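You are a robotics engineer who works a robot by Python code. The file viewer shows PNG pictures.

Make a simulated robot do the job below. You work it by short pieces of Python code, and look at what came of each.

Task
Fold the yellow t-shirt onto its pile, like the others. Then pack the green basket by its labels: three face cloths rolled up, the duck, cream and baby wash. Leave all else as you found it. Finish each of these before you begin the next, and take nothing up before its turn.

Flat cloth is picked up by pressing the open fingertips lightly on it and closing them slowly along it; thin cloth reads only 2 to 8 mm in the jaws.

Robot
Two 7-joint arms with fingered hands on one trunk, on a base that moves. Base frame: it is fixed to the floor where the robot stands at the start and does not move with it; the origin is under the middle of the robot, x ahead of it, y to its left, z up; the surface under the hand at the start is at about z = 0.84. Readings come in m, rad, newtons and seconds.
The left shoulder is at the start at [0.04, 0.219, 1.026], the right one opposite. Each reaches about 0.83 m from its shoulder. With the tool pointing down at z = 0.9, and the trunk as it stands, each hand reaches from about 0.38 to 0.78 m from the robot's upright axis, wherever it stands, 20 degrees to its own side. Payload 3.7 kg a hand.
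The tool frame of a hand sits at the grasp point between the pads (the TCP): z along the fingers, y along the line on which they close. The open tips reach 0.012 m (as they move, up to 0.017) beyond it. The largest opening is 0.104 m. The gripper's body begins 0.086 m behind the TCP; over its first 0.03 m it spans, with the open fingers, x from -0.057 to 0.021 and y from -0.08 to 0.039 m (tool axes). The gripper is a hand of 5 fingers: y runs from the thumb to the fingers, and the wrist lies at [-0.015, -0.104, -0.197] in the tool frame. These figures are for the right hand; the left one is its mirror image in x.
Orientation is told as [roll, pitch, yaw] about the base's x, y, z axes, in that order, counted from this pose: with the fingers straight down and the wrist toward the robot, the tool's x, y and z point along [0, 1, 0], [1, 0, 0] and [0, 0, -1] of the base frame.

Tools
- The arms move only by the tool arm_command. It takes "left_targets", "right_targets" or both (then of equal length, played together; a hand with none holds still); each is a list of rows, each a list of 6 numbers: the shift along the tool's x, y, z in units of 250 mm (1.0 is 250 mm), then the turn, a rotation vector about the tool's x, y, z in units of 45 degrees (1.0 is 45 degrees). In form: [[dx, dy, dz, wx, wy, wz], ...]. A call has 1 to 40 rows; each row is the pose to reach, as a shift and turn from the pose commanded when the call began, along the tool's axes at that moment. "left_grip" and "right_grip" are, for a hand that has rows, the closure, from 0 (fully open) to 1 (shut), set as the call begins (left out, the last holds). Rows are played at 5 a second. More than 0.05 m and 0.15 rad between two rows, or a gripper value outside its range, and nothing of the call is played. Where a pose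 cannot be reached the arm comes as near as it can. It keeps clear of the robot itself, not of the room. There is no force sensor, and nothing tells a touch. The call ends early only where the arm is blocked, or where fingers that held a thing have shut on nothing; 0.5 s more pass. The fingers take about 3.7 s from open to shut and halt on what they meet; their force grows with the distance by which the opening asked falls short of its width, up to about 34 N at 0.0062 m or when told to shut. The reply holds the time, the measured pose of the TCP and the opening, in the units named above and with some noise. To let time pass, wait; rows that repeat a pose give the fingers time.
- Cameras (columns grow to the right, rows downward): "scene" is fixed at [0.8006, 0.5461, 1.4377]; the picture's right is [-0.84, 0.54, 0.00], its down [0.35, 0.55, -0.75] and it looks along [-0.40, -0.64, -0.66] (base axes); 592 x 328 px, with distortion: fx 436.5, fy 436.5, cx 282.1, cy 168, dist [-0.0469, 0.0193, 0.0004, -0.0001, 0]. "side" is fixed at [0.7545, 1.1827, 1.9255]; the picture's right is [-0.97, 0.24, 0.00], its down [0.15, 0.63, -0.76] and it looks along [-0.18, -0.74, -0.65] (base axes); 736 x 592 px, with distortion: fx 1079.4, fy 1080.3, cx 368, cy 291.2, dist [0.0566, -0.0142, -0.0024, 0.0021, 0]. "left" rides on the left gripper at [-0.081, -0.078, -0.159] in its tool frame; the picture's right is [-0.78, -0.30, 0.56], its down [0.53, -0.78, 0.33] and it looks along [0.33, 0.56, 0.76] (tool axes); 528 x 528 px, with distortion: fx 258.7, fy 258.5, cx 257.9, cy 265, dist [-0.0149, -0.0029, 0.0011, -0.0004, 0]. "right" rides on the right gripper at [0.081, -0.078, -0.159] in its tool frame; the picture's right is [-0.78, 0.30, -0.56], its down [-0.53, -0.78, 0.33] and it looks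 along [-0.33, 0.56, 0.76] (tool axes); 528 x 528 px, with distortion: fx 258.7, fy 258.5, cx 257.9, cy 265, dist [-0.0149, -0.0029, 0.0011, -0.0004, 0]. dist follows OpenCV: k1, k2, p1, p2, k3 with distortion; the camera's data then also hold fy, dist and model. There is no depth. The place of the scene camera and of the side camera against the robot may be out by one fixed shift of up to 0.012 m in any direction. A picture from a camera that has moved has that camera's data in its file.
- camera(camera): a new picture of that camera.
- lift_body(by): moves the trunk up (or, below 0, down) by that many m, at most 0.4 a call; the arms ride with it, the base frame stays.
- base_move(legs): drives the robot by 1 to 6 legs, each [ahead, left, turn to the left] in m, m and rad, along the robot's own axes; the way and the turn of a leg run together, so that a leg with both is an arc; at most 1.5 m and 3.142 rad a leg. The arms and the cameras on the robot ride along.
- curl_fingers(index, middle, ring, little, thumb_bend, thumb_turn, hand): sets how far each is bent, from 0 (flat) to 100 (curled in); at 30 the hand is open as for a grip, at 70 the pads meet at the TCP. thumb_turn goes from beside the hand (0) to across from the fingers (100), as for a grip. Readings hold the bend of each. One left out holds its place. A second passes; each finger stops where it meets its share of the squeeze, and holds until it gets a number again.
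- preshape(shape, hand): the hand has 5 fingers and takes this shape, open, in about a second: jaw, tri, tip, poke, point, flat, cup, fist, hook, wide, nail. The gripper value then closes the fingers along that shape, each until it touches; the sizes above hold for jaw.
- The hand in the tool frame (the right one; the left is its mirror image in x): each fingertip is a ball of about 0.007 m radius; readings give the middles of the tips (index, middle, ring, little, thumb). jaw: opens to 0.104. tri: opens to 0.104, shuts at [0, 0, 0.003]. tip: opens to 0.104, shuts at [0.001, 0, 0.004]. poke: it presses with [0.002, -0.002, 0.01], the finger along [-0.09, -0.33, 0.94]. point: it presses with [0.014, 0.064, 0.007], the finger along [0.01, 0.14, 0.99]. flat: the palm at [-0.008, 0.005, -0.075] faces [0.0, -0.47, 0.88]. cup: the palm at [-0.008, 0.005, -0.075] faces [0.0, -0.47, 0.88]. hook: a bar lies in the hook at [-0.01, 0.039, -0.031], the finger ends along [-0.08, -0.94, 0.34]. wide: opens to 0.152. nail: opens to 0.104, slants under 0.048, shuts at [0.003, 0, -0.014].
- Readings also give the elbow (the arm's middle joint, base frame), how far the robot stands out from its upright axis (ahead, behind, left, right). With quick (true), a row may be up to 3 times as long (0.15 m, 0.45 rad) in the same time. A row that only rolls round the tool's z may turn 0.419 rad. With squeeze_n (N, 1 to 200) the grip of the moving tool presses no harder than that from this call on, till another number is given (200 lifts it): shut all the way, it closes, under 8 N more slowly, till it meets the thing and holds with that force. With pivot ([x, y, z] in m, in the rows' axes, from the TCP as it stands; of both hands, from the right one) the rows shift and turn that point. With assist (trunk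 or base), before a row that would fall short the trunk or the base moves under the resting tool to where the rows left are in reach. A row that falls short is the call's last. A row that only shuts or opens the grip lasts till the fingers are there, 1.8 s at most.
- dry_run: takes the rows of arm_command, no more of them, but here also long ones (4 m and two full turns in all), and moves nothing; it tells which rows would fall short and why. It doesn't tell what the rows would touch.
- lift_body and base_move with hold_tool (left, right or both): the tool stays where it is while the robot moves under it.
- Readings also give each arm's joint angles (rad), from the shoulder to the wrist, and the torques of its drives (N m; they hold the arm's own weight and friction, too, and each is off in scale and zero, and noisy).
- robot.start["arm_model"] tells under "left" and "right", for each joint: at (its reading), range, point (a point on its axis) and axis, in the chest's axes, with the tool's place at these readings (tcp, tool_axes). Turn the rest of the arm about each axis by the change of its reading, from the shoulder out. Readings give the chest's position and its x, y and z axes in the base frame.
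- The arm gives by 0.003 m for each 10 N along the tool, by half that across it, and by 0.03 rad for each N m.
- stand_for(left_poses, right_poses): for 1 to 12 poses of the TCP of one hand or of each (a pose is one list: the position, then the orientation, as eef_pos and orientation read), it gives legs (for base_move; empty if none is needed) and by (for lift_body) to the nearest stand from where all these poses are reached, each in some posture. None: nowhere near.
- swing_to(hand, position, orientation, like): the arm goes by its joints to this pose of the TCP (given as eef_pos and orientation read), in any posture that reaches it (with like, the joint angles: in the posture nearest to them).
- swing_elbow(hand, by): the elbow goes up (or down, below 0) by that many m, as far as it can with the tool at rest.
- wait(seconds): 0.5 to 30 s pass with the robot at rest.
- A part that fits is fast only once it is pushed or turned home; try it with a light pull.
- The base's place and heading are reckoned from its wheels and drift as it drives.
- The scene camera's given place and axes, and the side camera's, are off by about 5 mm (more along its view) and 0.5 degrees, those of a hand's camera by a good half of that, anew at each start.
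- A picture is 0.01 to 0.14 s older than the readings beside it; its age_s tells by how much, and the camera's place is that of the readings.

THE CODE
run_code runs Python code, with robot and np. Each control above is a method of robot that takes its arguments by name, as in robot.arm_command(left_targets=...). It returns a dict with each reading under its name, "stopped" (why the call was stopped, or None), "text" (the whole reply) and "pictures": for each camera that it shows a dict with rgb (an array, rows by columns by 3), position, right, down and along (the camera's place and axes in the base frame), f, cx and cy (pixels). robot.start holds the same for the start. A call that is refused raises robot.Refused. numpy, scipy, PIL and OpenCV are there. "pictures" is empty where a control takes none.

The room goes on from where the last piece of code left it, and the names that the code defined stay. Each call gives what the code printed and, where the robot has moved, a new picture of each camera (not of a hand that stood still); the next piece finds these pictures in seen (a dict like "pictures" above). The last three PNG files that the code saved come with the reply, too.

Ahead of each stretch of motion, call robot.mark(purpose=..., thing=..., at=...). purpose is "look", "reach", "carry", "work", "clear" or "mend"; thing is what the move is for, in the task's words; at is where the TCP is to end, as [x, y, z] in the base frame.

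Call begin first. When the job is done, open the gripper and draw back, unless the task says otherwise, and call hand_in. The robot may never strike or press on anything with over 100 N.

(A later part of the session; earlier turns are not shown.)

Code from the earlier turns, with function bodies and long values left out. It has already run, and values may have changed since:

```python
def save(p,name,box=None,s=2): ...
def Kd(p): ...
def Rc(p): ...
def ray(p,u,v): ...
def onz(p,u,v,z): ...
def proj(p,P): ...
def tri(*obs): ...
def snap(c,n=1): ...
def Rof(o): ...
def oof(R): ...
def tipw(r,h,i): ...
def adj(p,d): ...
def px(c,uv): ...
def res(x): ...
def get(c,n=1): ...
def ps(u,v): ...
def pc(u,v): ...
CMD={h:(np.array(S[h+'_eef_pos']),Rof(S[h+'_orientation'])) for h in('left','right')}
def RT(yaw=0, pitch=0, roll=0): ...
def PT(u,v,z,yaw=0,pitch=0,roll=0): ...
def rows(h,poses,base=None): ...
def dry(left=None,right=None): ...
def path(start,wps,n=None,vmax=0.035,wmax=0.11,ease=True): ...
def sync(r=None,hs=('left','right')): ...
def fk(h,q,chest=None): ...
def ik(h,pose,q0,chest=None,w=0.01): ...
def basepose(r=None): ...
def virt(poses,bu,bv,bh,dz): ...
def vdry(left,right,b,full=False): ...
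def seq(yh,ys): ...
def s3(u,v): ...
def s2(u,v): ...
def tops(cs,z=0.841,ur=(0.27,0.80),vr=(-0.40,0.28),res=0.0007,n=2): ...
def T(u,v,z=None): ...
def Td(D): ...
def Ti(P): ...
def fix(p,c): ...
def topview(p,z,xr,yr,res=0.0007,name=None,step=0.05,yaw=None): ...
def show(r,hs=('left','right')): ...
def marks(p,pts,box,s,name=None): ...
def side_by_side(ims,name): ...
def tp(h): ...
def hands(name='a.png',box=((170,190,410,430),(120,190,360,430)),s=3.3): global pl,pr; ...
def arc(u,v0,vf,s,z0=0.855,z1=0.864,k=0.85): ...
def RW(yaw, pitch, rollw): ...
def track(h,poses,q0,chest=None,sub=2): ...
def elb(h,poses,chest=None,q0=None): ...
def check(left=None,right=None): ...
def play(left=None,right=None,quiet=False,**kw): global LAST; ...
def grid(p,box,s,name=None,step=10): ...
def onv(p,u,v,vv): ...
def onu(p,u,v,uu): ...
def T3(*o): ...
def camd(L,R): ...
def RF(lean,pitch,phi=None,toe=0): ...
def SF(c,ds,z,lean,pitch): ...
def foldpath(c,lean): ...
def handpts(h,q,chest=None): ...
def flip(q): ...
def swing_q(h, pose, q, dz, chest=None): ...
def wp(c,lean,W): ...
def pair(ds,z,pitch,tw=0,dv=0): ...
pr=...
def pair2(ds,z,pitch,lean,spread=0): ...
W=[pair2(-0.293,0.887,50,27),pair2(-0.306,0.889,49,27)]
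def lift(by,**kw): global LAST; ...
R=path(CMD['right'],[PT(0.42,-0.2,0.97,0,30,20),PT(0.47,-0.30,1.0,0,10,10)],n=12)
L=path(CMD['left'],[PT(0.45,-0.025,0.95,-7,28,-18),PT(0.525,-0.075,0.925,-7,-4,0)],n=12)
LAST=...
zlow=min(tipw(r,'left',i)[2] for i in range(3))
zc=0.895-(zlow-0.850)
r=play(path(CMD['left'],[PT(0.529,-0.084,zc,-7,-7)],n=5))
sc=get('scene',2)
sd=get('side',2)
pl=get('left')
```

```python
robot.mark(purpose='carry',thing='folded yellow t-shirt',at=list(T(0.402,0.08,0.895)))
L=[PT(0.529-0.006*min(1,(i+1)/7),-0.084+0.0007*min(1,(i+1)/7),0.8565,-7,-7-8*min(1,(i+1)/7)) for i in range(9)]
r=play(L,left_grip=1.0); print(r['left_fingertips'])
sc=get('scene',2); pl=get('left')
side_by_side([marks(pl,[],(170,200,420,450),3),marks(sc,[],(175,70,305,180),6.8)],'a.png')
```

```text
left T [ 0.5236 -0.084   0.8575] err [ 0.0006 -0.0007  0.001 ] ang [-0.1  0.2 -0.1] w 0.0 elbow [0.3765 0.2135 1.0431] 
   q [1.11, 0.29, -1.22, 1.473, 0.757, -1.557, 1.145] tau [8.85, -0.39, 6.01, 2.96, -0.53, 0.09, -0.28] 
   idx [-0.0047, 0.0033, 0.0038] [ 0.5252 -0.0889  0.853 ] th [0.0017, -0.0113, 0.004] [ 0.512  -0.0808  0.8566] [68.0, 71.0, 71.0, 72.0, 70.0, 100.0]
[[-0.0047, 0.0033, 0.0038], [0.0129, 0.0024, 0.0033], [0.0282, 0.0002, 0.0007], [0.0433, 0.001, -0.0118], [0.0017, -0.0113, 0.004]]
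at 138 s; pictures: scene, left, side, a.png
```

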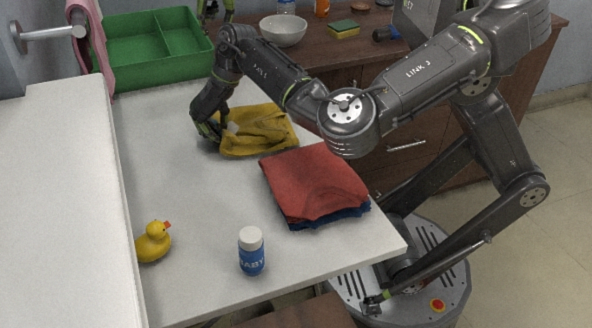

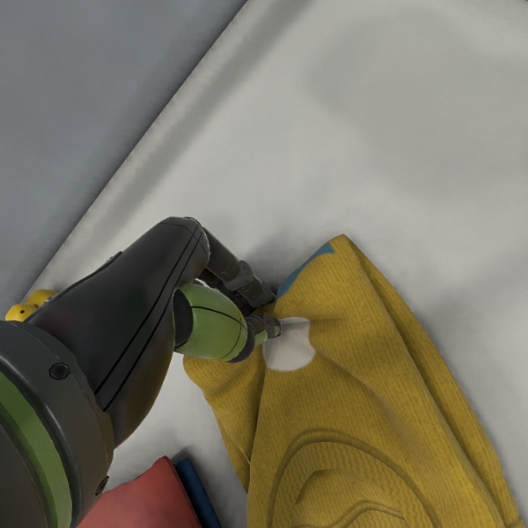

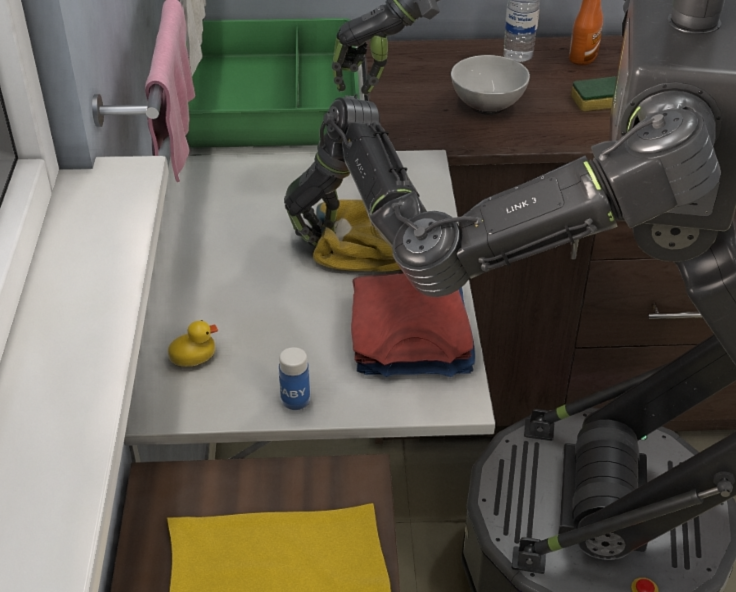

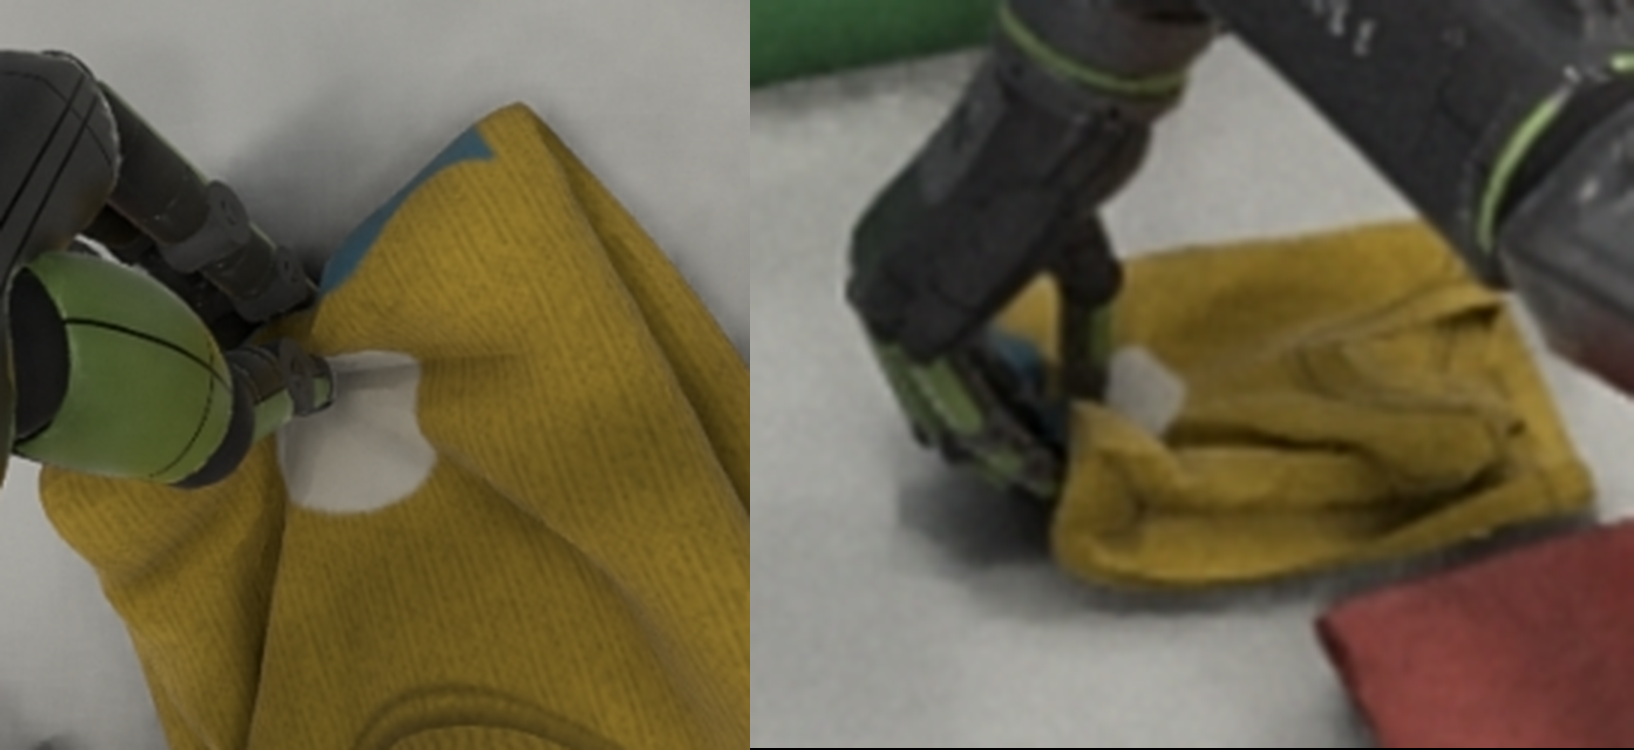

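```python
L=path(CMD['left'],[PT(0.521,-0.084,0.89,-7,-15),PT(0.50,-0.082,0.97,-7,-15)],n=9)
if check(L):
    r=play(L); sc=get('scene',2); sd=get('side',2); pr=get('right')
    side_by_side([marks(sc,[],(170,40,330,180),5),marks(sd,[],(270,130,470,290),4.4)],'a.png'); save(pr,'b.png',box=(0,100,264,480),s=2)
```

```text
left elbow lowest [0.3786 0.212  1.0471] last [0.3939 0.2096 1.0901] v range 0.2096 0.212 wrist last [ 0.4524 -0.061   1.1875] maxerr 0.0000 q [ 1.27  0.29 -1.12  1.62  0.9  -1.81  1.19]
every row is in reach
left T [ 0.5006 -0.0819  0.9698] err [ 0.0006  0.0001 -0.0002] ang [ 0.   0.  -0.1] w 0.0 elbow [0.3942 0.2119 1.0899] 
   q [1.269, 0.293, -1.117, 1.625, 0.899, -1.81, 1.196] tau [10.16, -0.98, 7.53, 2.01, -0.36, 0.14, -0.32] 
   idx [-0.0074, 0.0048, 0.005] [ 0.503  -0.0897  0.9637] th [-0.0011, -0.0093, 0.0025] [ 0.4909 -0.0818  0.9698] [67.0, 71.0, 72.0, 72.0, 70.0, 100.0]
at 141 s; pictures: scene, left, side, a.png, b.png
```

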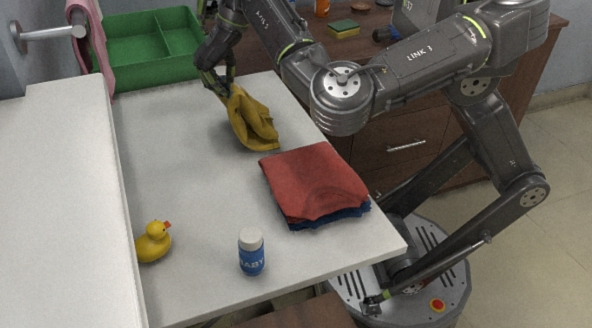

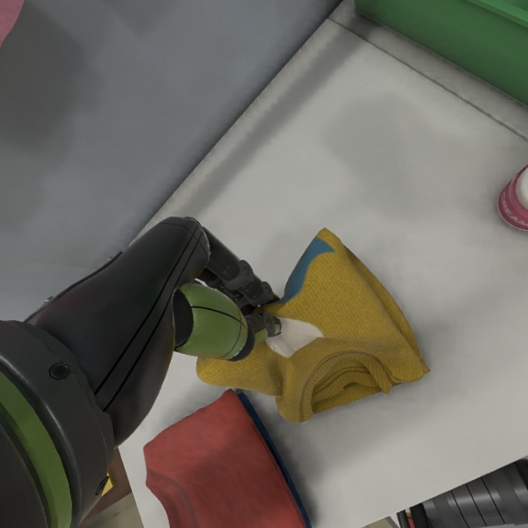

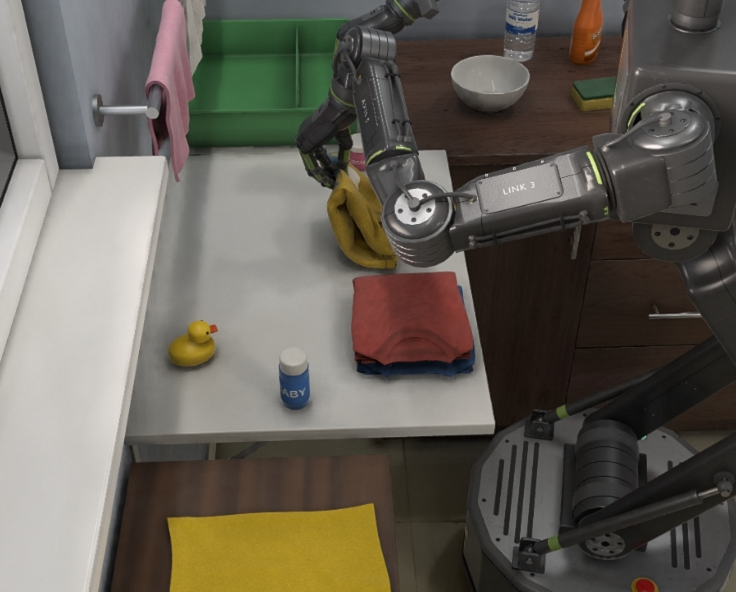

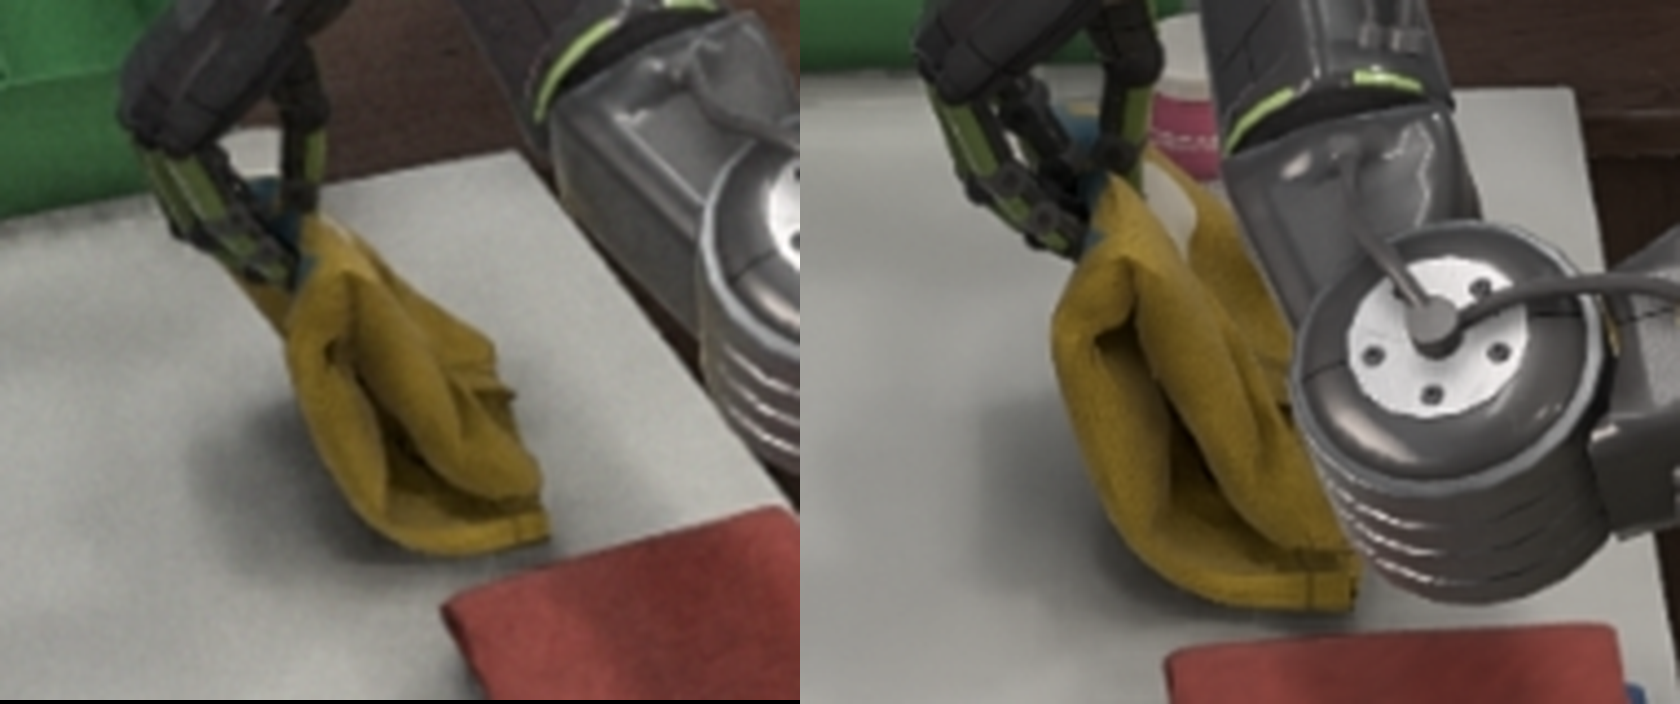

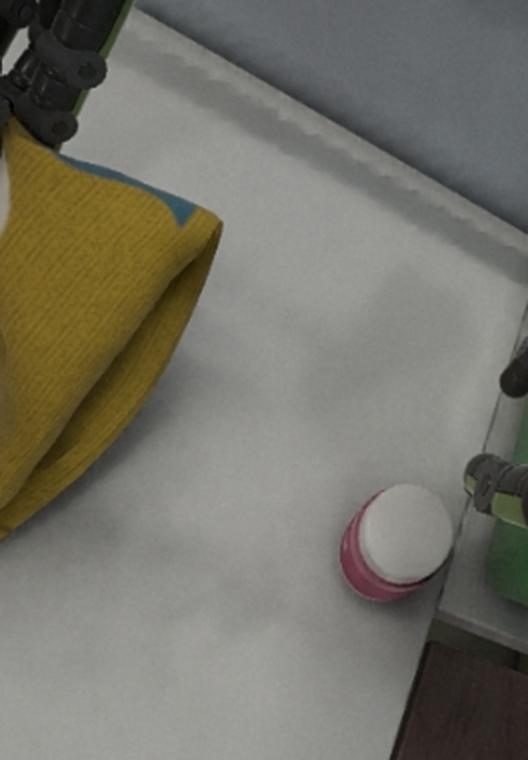

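```python
L=path(CMD['left'],[PT(0.475,-0.07,1.04,-15,-12),PT(0.44,0.03,1.08,-50,-10),PT(0.403,0.165,1.08,-90,-10)],n=22)
if check(L):
    r=play(L); sc=get('scene',2); sd=get('side',2); pr=get('right'); pl=get('left')
    side_by_side([grid(sc,(220,40,400,240),4),grid(sd,(300,150,520,400),3.2)],'a.png')
```

```text
left elbow lowest [0.3968 0.2113 1.0989] last [0.2973 0.4337 1.1147] v range 0.2113 0.4337 wrist last [0.4181 0.2337 1.2923] maxerr 0.0000 q [ 1.09  1.06 -0.53  2.05  1.85 -1.78 -0.37]
every row is in reach
left T [0.4035 0.1655 1.0796] err [ 0.0005  0.0005 -0.0004] ang [0.  0.1 0.1] w 0.0 elbow [0.286  0.4519 1.1468] 
   q [1.278, 1.157, -0.778, 2.051, 1.918, -1.656, -0.398] tau [6.0, 2.67, 6.47, -0.49, 0.4, 0.51, -0.26] 
   idx [-0.0068, 0.0068, 0.0044] [0.3967 0.1596 1.0741] th [-0.0006, -0.0074, 0.0025] [0.4028 0.1733 1.0784] [66.0, 71.0, 72.0, 72.0, 71.0, 100.0]
at 148 s; pictures: scene, left, side, a.png
```

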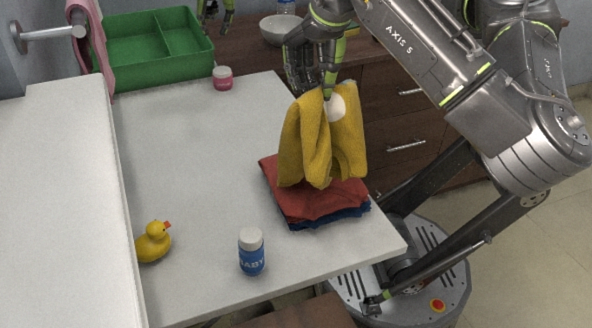

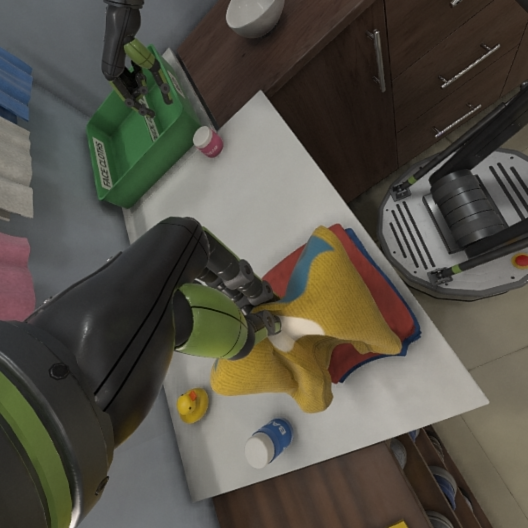

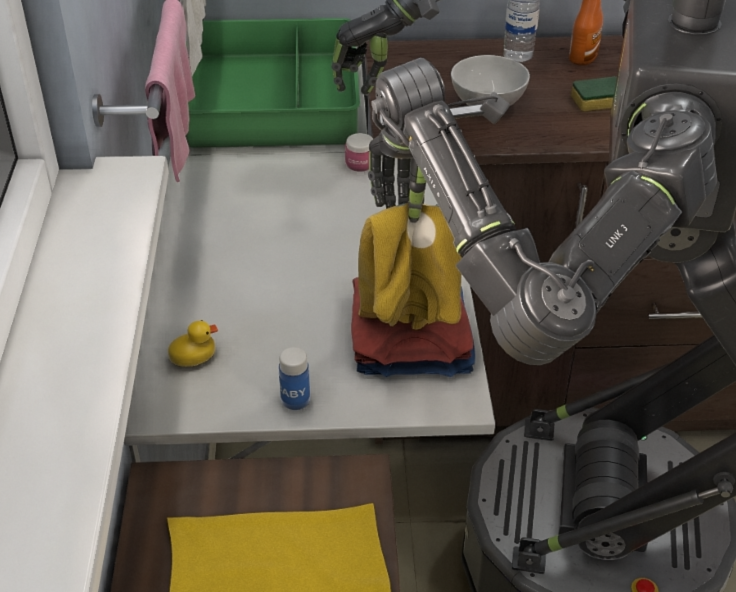

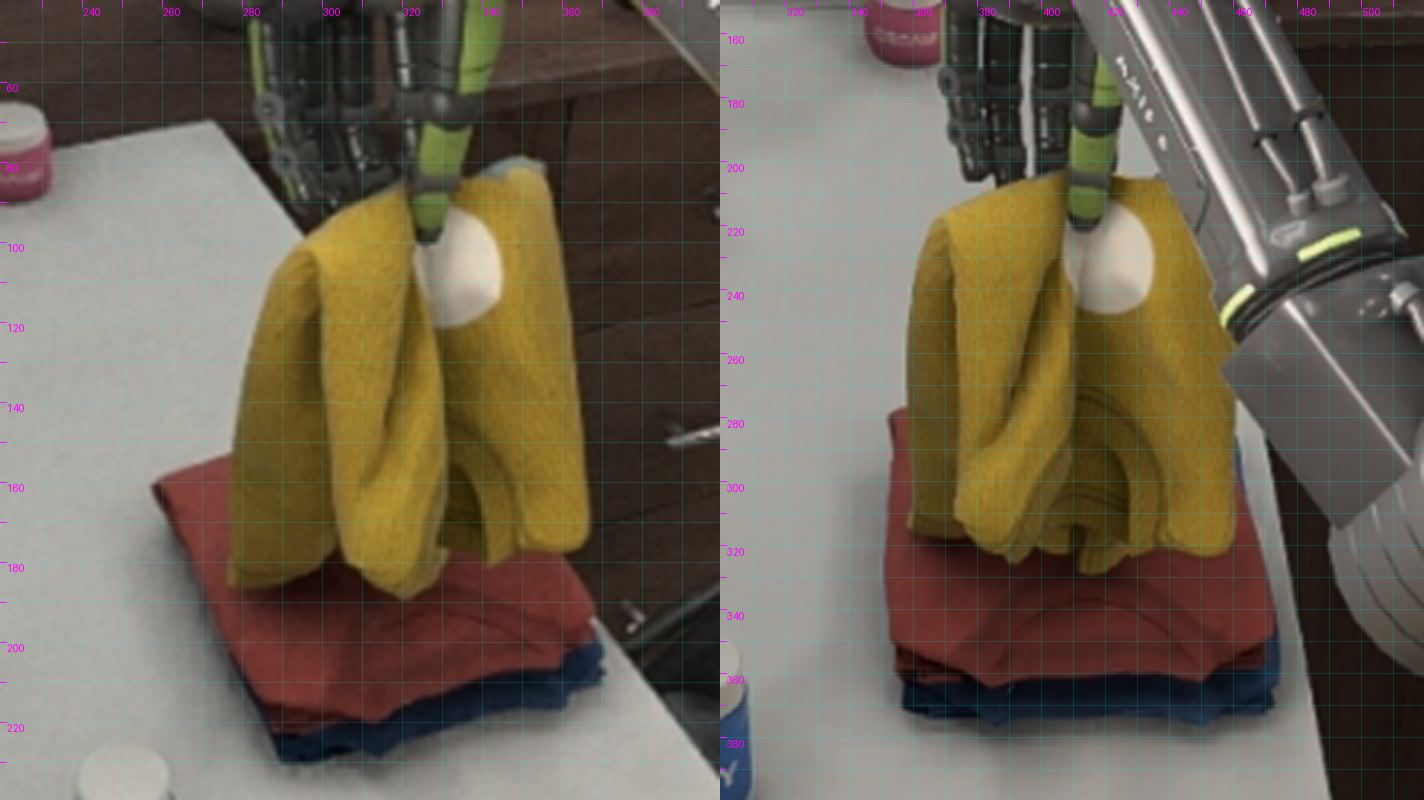

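```python
print('hem far',T3((sc,277.5,185.5),(sd,360.5,314)))
print('top far',T3((sc,321,188.5),(sd,392,325)))
print('top near',T3((sc,365,176),(sd,459,321),(pl,401,349)))
print('collar pt',T3((sc,343,180),(sd,416,328)))
print('fold far',T3((sc,297,99),(sd,370,218),(pl,213,380)))
print('fold near',T3((sc,352,80),(sd,438,206),(pl,322,229)))
print('pile far-left red',T3((sc,287,219),(sd,355,358)), 'blue',T3((sc,290,230),(sd,357,373)))
grid(pl,(190,200,450,440),4,'a.png')
```

```text
hem far (array([0.4736, 0.1451, 0.8791]), [0.0001, 0.0001])
top far (array([0.4342, 0.242 , 0.9451]), [0.0003, 0.0003])
top near (array([0.344 , 0.2313, 0.9372]), [0.0018, 0.002, 0.0005])
collar pt (array([0.4024, 0.256 , 0.9584]), [0.0057, 0.0057])
fold far (array([0.4604, 0.1907, 1.0882]), [0.0029, 0.0025, 0.0015])
fold near (array([0.3476, 0.135 , 1.0676]), [0.0106, 0.0212, 0.0121])
pile far-left red (array([0.4833, 0.2182, 0.8638]), [0.0015, 0.0015]) blue (array([0.4808, 0.2273, 0.8431]), [0.0016, 0.0016])
at 148 s; pictures: a.png
```

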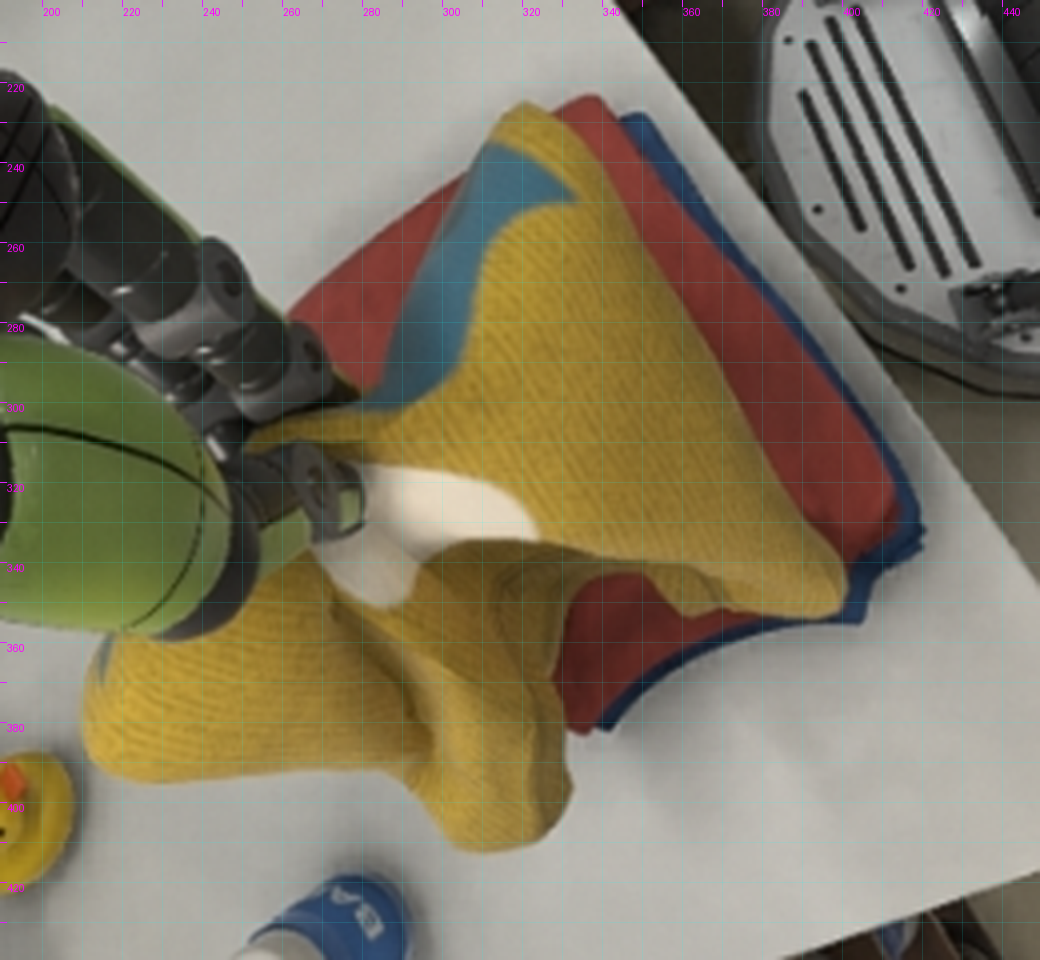

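```python
L=path(CMD['left'],[PT(0.402,0.20,1.093,-90,-10),PT(0.402,0.255,1.088,-90,-10)],n=6)
L+=[L[-1]]
C=np.array([0.232,0.875])
def lay(a,rad): return PT(0.402,C[0]-rad*np.cos(np.radians(a)),C[1]+rad*np.sin(np.radians(a)),-90,-10-5*(95-a)/88)
L+=path(L[-1],[lay(92,0.199),lay(80,0.190),lay(65,0.182),lay(50,0.176)],n=11)
if check(L):
    r=play(L); sc=get('scene',2); sd=get('side',2); pl=get('left')
    side_by_side([grid(sc,(230,80,400,240),5),grid(sd,(320,200,500,400),4)],'a.png')
```

```text
left elbow lowest [0.3061 0.4277 1.118 ] last [0.3061 0.4277 1.118 ] v range 0.4277 0.4931 wrist last [0.4171 0.178  1.225 ] maxerr 0.0000 q [ 1.17  1.04 -0.9   2.12  1.7  -1.54 -0.32]
every row is in reach
left T [0.402  0.1185 1.0104] err [-0.     -0.0003  0.0006] ang [-0.2 -0.1  0. ] w 0.0 elbow [0.3055 0.43   1.121 ] 
   q [1.185, 1.052, -0.911, 2.126, 1.712, -1.531, -0.312] tau [6.06, 4.09, 6.86, 0.37, 0.28, 0.52, -0.31] 
   idx [-0.0068, 0.0068, 0.0044] [0.3952 0.1128 1.0046] th [-0.0006, -0.0074, 0.0025] [0.4014 0.1263 1.0095] [66.0, 71.0, 72.0, 72.0, 71.0, 100.0]
at 153 s; pictures: scene, left, side, a.png
```

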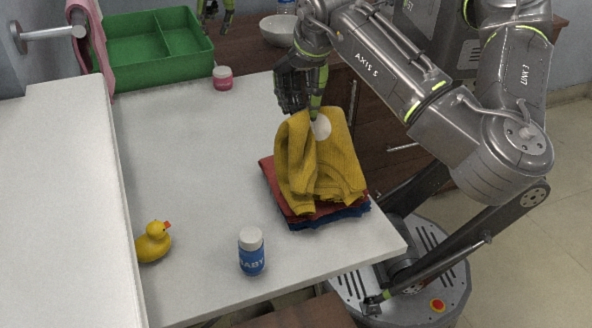

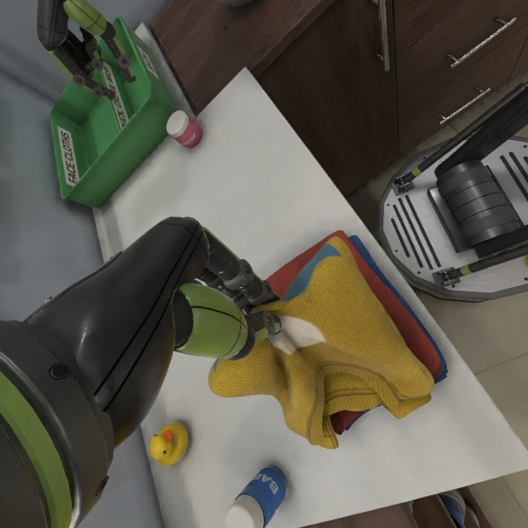

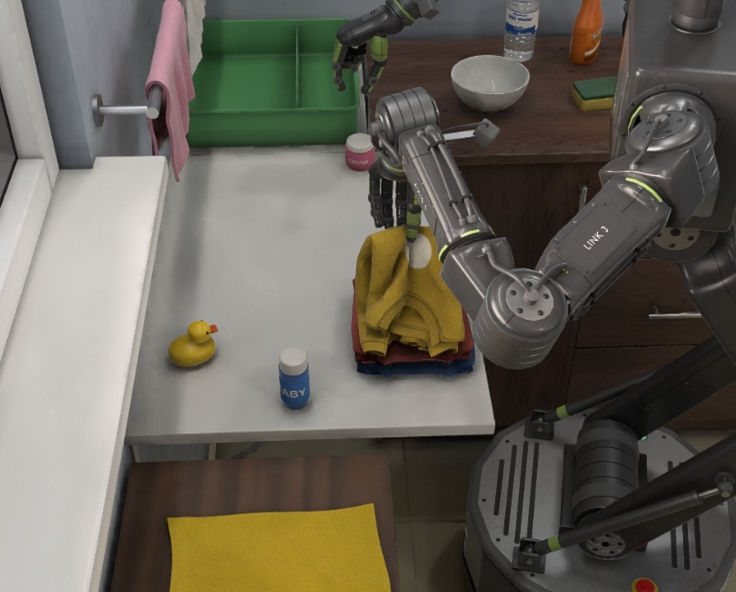

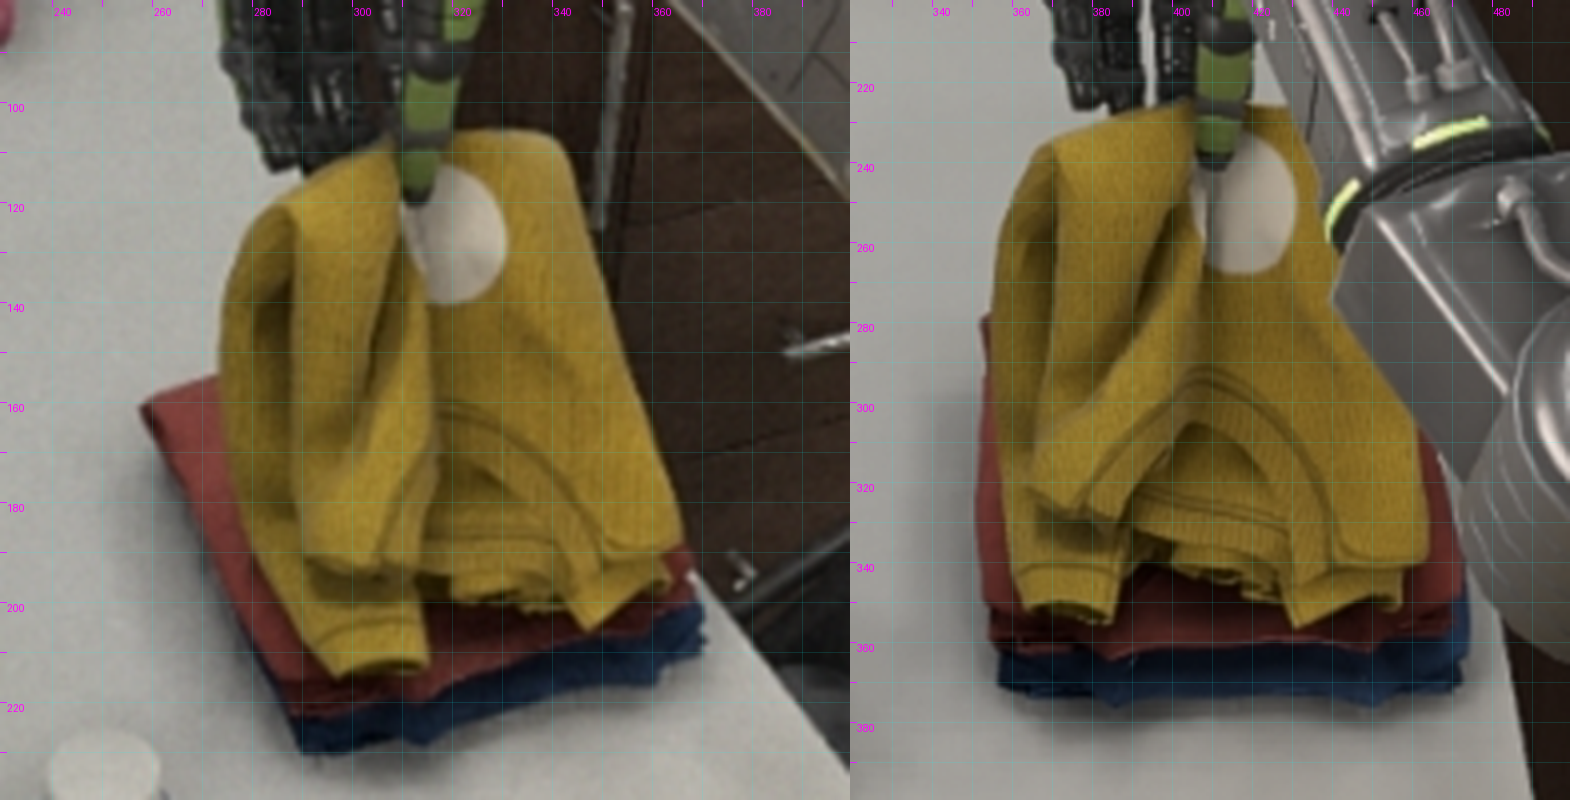

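```python
L=path(CMD['left'],[lay(35,0.170),lay(20,0.166),PT(0.402,0.071,0.899,-90,-15)],n=10)
if check(L):
    r=play(L); sc=get('scene',2); sd=get('side',2); pl=get('left')
    side_by_side([grid(sc,(230,100,400,240),5),grid(sd,(320,220,500,400),4)],'a.png')
    topview(pl,0.885,(0.27,0.55),(0.0,0.3),res=0.0004,name='b.png')
```

```text
left elbow lowest [0.3199 0.3939 1.0702] last [0.3199 0.3939 1.0702] v range 0.3939 0.4244 wrist last [0.4171 0.1209 1.1165] maxerr 0.0000 q [ 1.01  0.9  -1.1   2.08  1.39 -1.38 -0.28]
every row is in reach
left T [0.4015 0.0701 0.8995] err [-0.0005 -0.0009  0.0005] ang [-0.2  0.3  0. ] w 0.0 elbow [0.3194 0.3942 1.0679] 
   q [1.007, 0.894, -1.082, 2.084, 1.389, -1.388, -0.271] tau [6.03, 3.22, 5.81, 1.63, 0.13, 0.24, -0.33] 
   idx [-0.0068, 0.0068, 0.0044] [0.3947 0.0646 0.8935] th [-0.0006, -0.0074, 0.0025] [0.4009 0.0779 0.899 ] [66.0, 71.0, 72.0, 72.0, 71.0, 100.0]
at 157 s; pictures: scene, left, side, a.png, b.png
```

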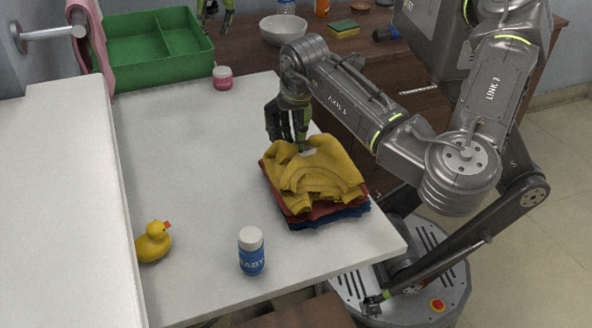

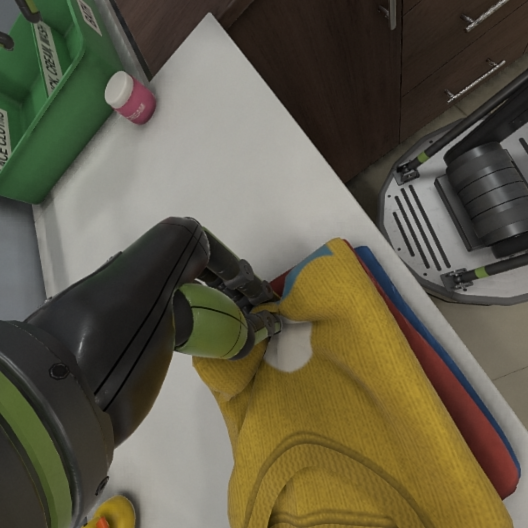

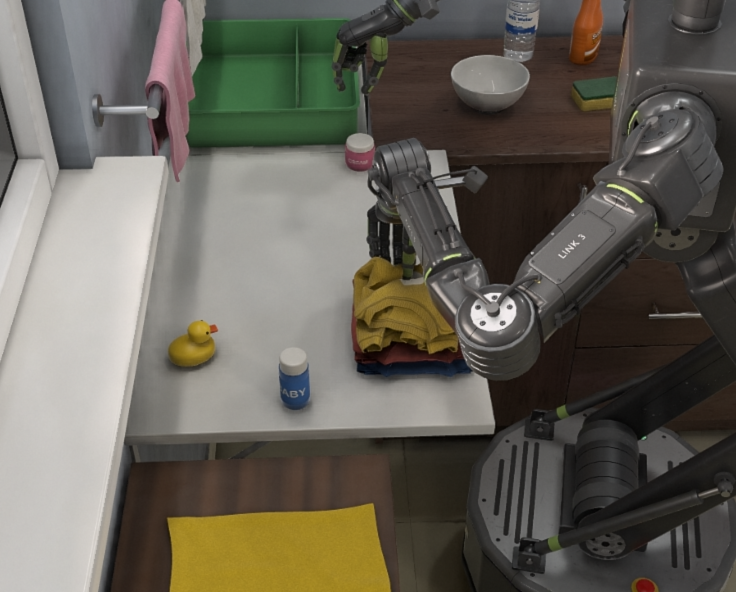

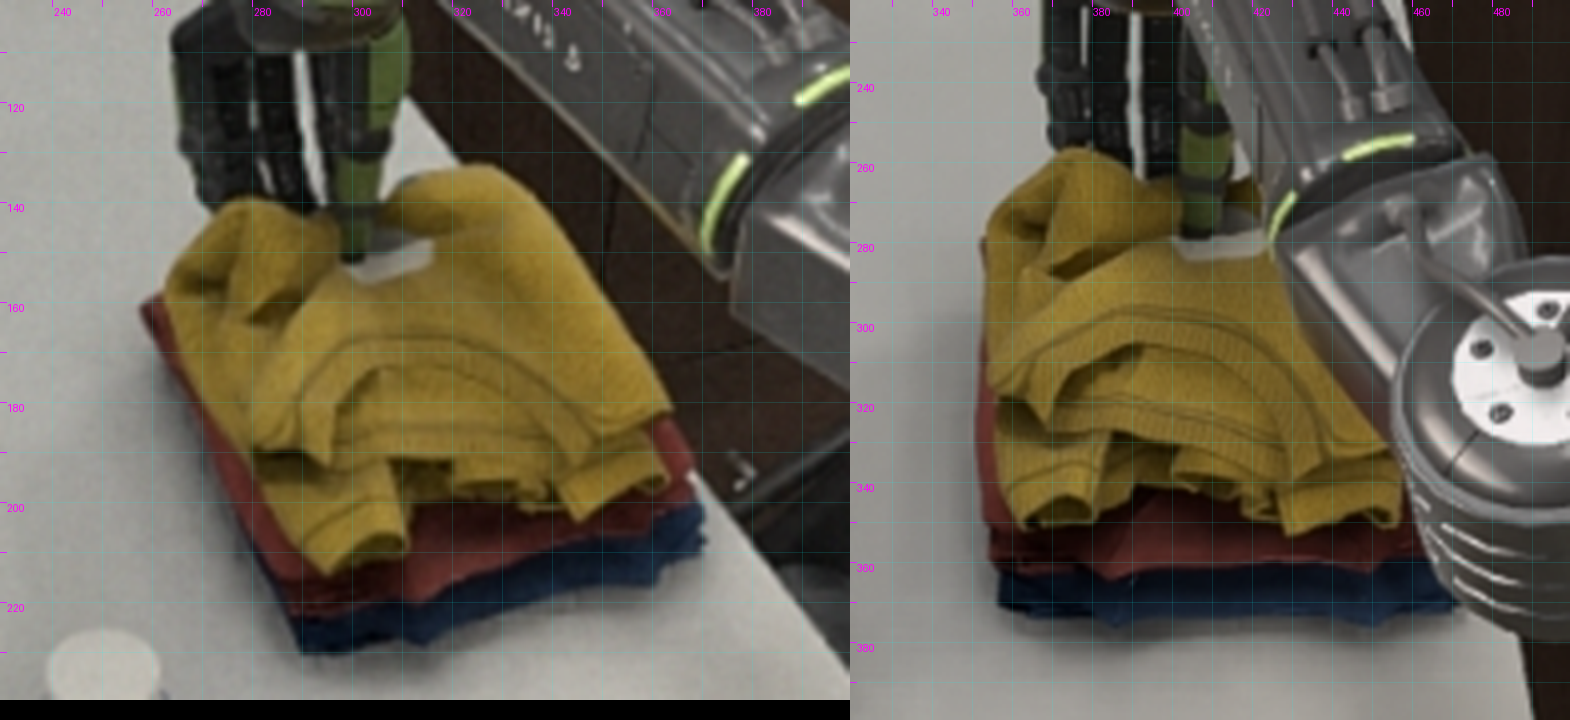

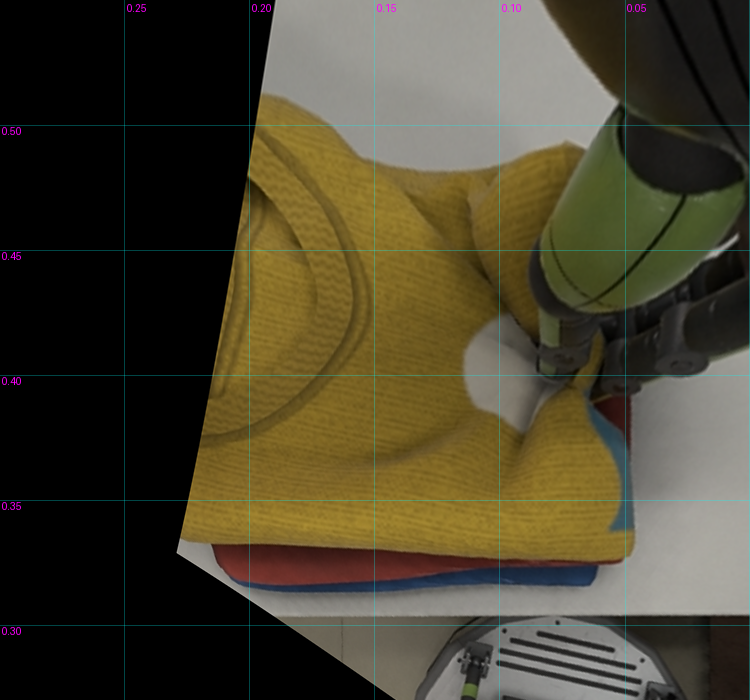

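```python
robot.mark(purpose='clear',thing='folded yellow t-shirt',at=list(T(0.44,0.02,0.97)))
L=[PT(0.402,0.071-0.018*min(1,(i+1)/7),0.899+0.003*min(1,(i+1)/7),-90,-15+8*min(1,(i+1)/7)) for i in range(7)]
L+=path(L[-1],[PT(0.402,0.045,0.93,-90,-5),PT(0.41,0.02,0.985,-85,0)],n=6)
if check(L):
    r=play(L,left_grip=0.58); sc=get('scene',3); sd=get('side',3); pl=get('left',2)
    side_by_side([grid(sc,(230,100,400,240),5),grid(sd,(320,220,500,400),4)],'a.png')
    topview(pl,0.89,(0.27,0.55),(0.0,0.3),res=0.0004,name='b.png')
```

```text
left elbow lowest [0.3095 0.4016 1.063 ] last [0.3296 0.3877 1.0828] v range 0.3877 0.4016 wrist last [0.4159 0.1254 1.1821] maxerr 0.0000 q [ 1.08  0.88 -0.94  2.1   1.52 -1.29 -0.16]
every row is in reach
left T [0.4099 0.0193 0.9857] err [-0.0001 -0.0007  0.0007] ang [-0.2  0.  -0.1] w 0.0444 elbow [0.3296 0.3898 1.0851] 
   q [1.086, 0.878, -0.948, 2.112, 1.517, -1.281, -0.147] tau [7.33, 2.61, 6.89, 1.08, 0.3, 0.59, -0.21] 
   idx [-0.0062, 0.0289, 0.004] [ 0.4062 -0.01    0.9818] th [-0.0001, -0.0301, 0.0029] [0.4072 0.0493 0.9827] [53.0, 53.0, 53.0, 53.0, 53.0, 100.0]
at 161 s; pictures: scene, left, side, a.png, b.png
```

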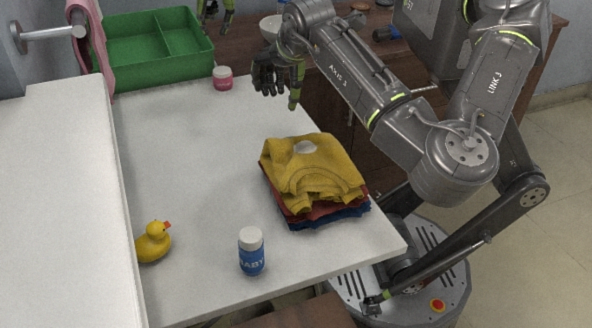

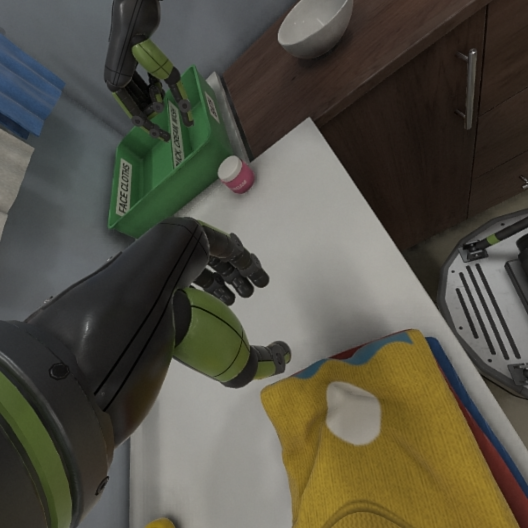

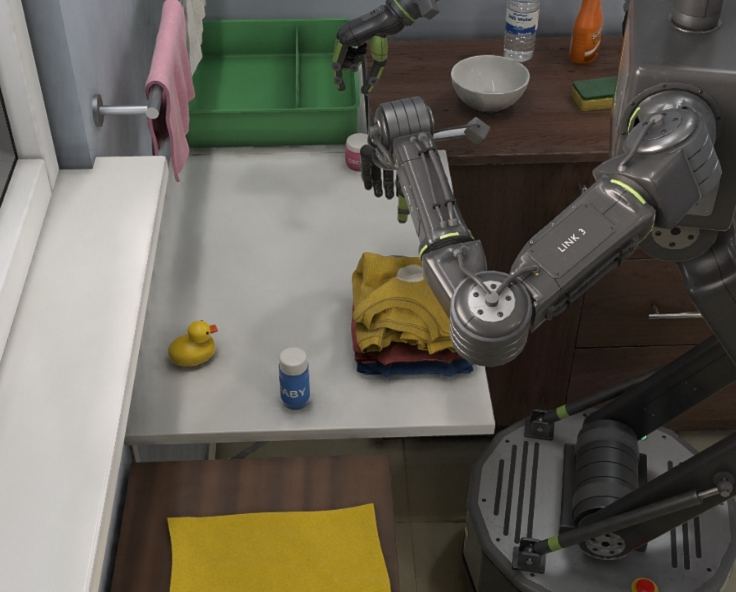

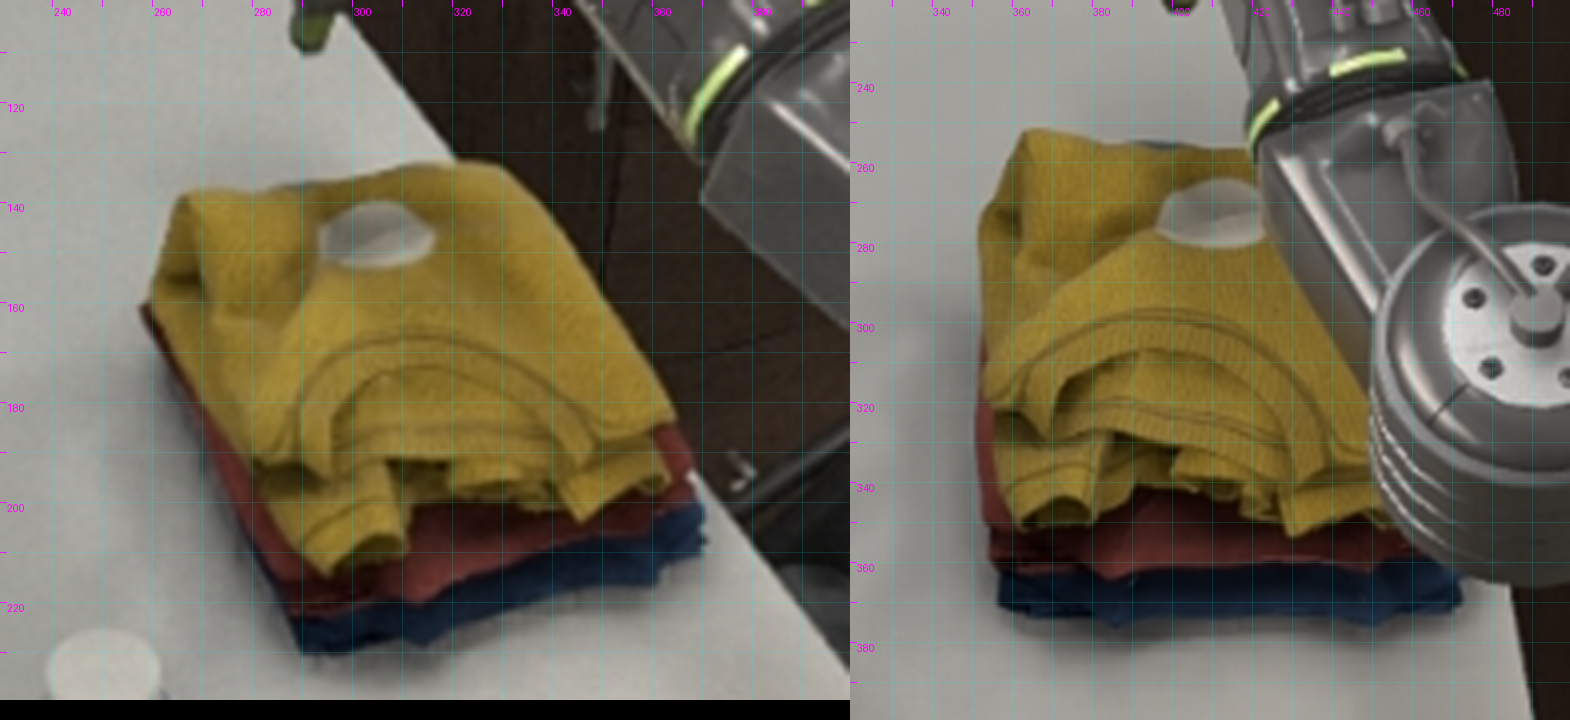

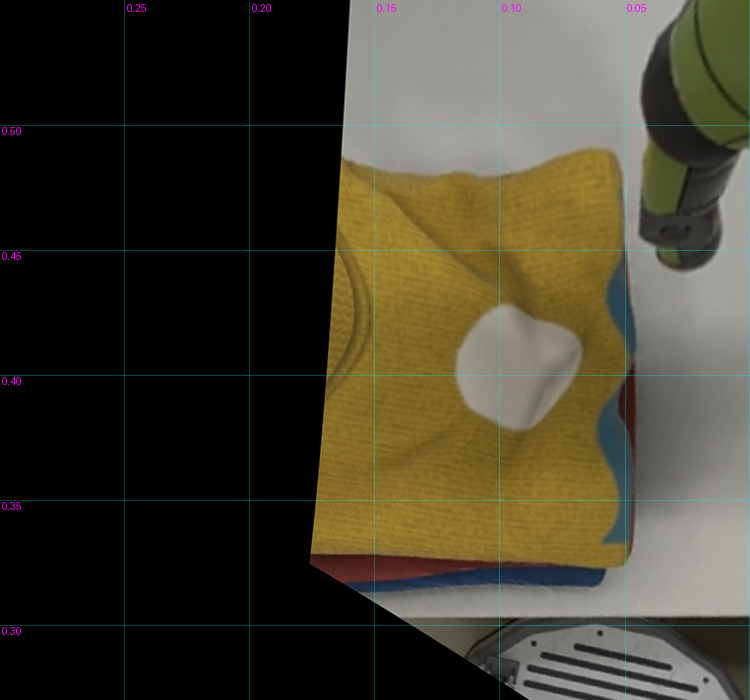

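```python
print('far fold corner',T3((sc,266,138.5),(sd,365,252),(pl,262,391)))
print('collar top',T3((sc,314,166),(sd,397,297),(pl,362,505)))
print('far collar pt',T3((sc,295,195),(sd,369,332)),'near collar pt',T3((sc,346,194),(sd,433,340)),'hem far',T3((sc,296,214),(sd,364,351)))
robot.mark(purpose='work',thing='folded yellow t-shirt, pat flat',at=list(T(0.43,0.16,0.83)))
r=robot.preshape(shape='flat',hand='left'); LAST=r; print(r['left_fingertips'],r['left_bend'])
n=np.array([0,-0.47,0.88]); print([round(float(np.dot(n,t)),4) for t in r['left_fingertips']],np.dot(n,[0.008,0.005,-0.075]))
```

```text
far fold corner (array([0.4644, 0.0594, 0.9252]), [0.0009, 0.0007, 0.0005])
collar top (array([0.413 , 0.1513, 0.9138]), [0.0081, 0.0086, 0.0027])
far collar pt (array([0.4629, 0.2031, 0.9005]), [0.0027, 0.0027]) near collar pt (array([0.3764, 0.229 , 0.9018]), [0.0007, 0.0007]) hem far (array([0.4716, 0.2301, 0.8865]), [0.0001, 0.0001])
[[-0.012, 0.0944, -0.0217], [0.0109, 0.0999, -0.0126], [0.0325, 0.0942, -0.0202], [0.0537, 0.0716, -0.0327], [-0.0464, 0.0542, -0.0474]] [3.0, 5.0, 3.0, 8.0, 33.0, 11.0]
[-0.0635, -0.058, -0.0621, -0.0624, -0.0672] -0.06835
at 162 s; pictures: scene, left, side
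```

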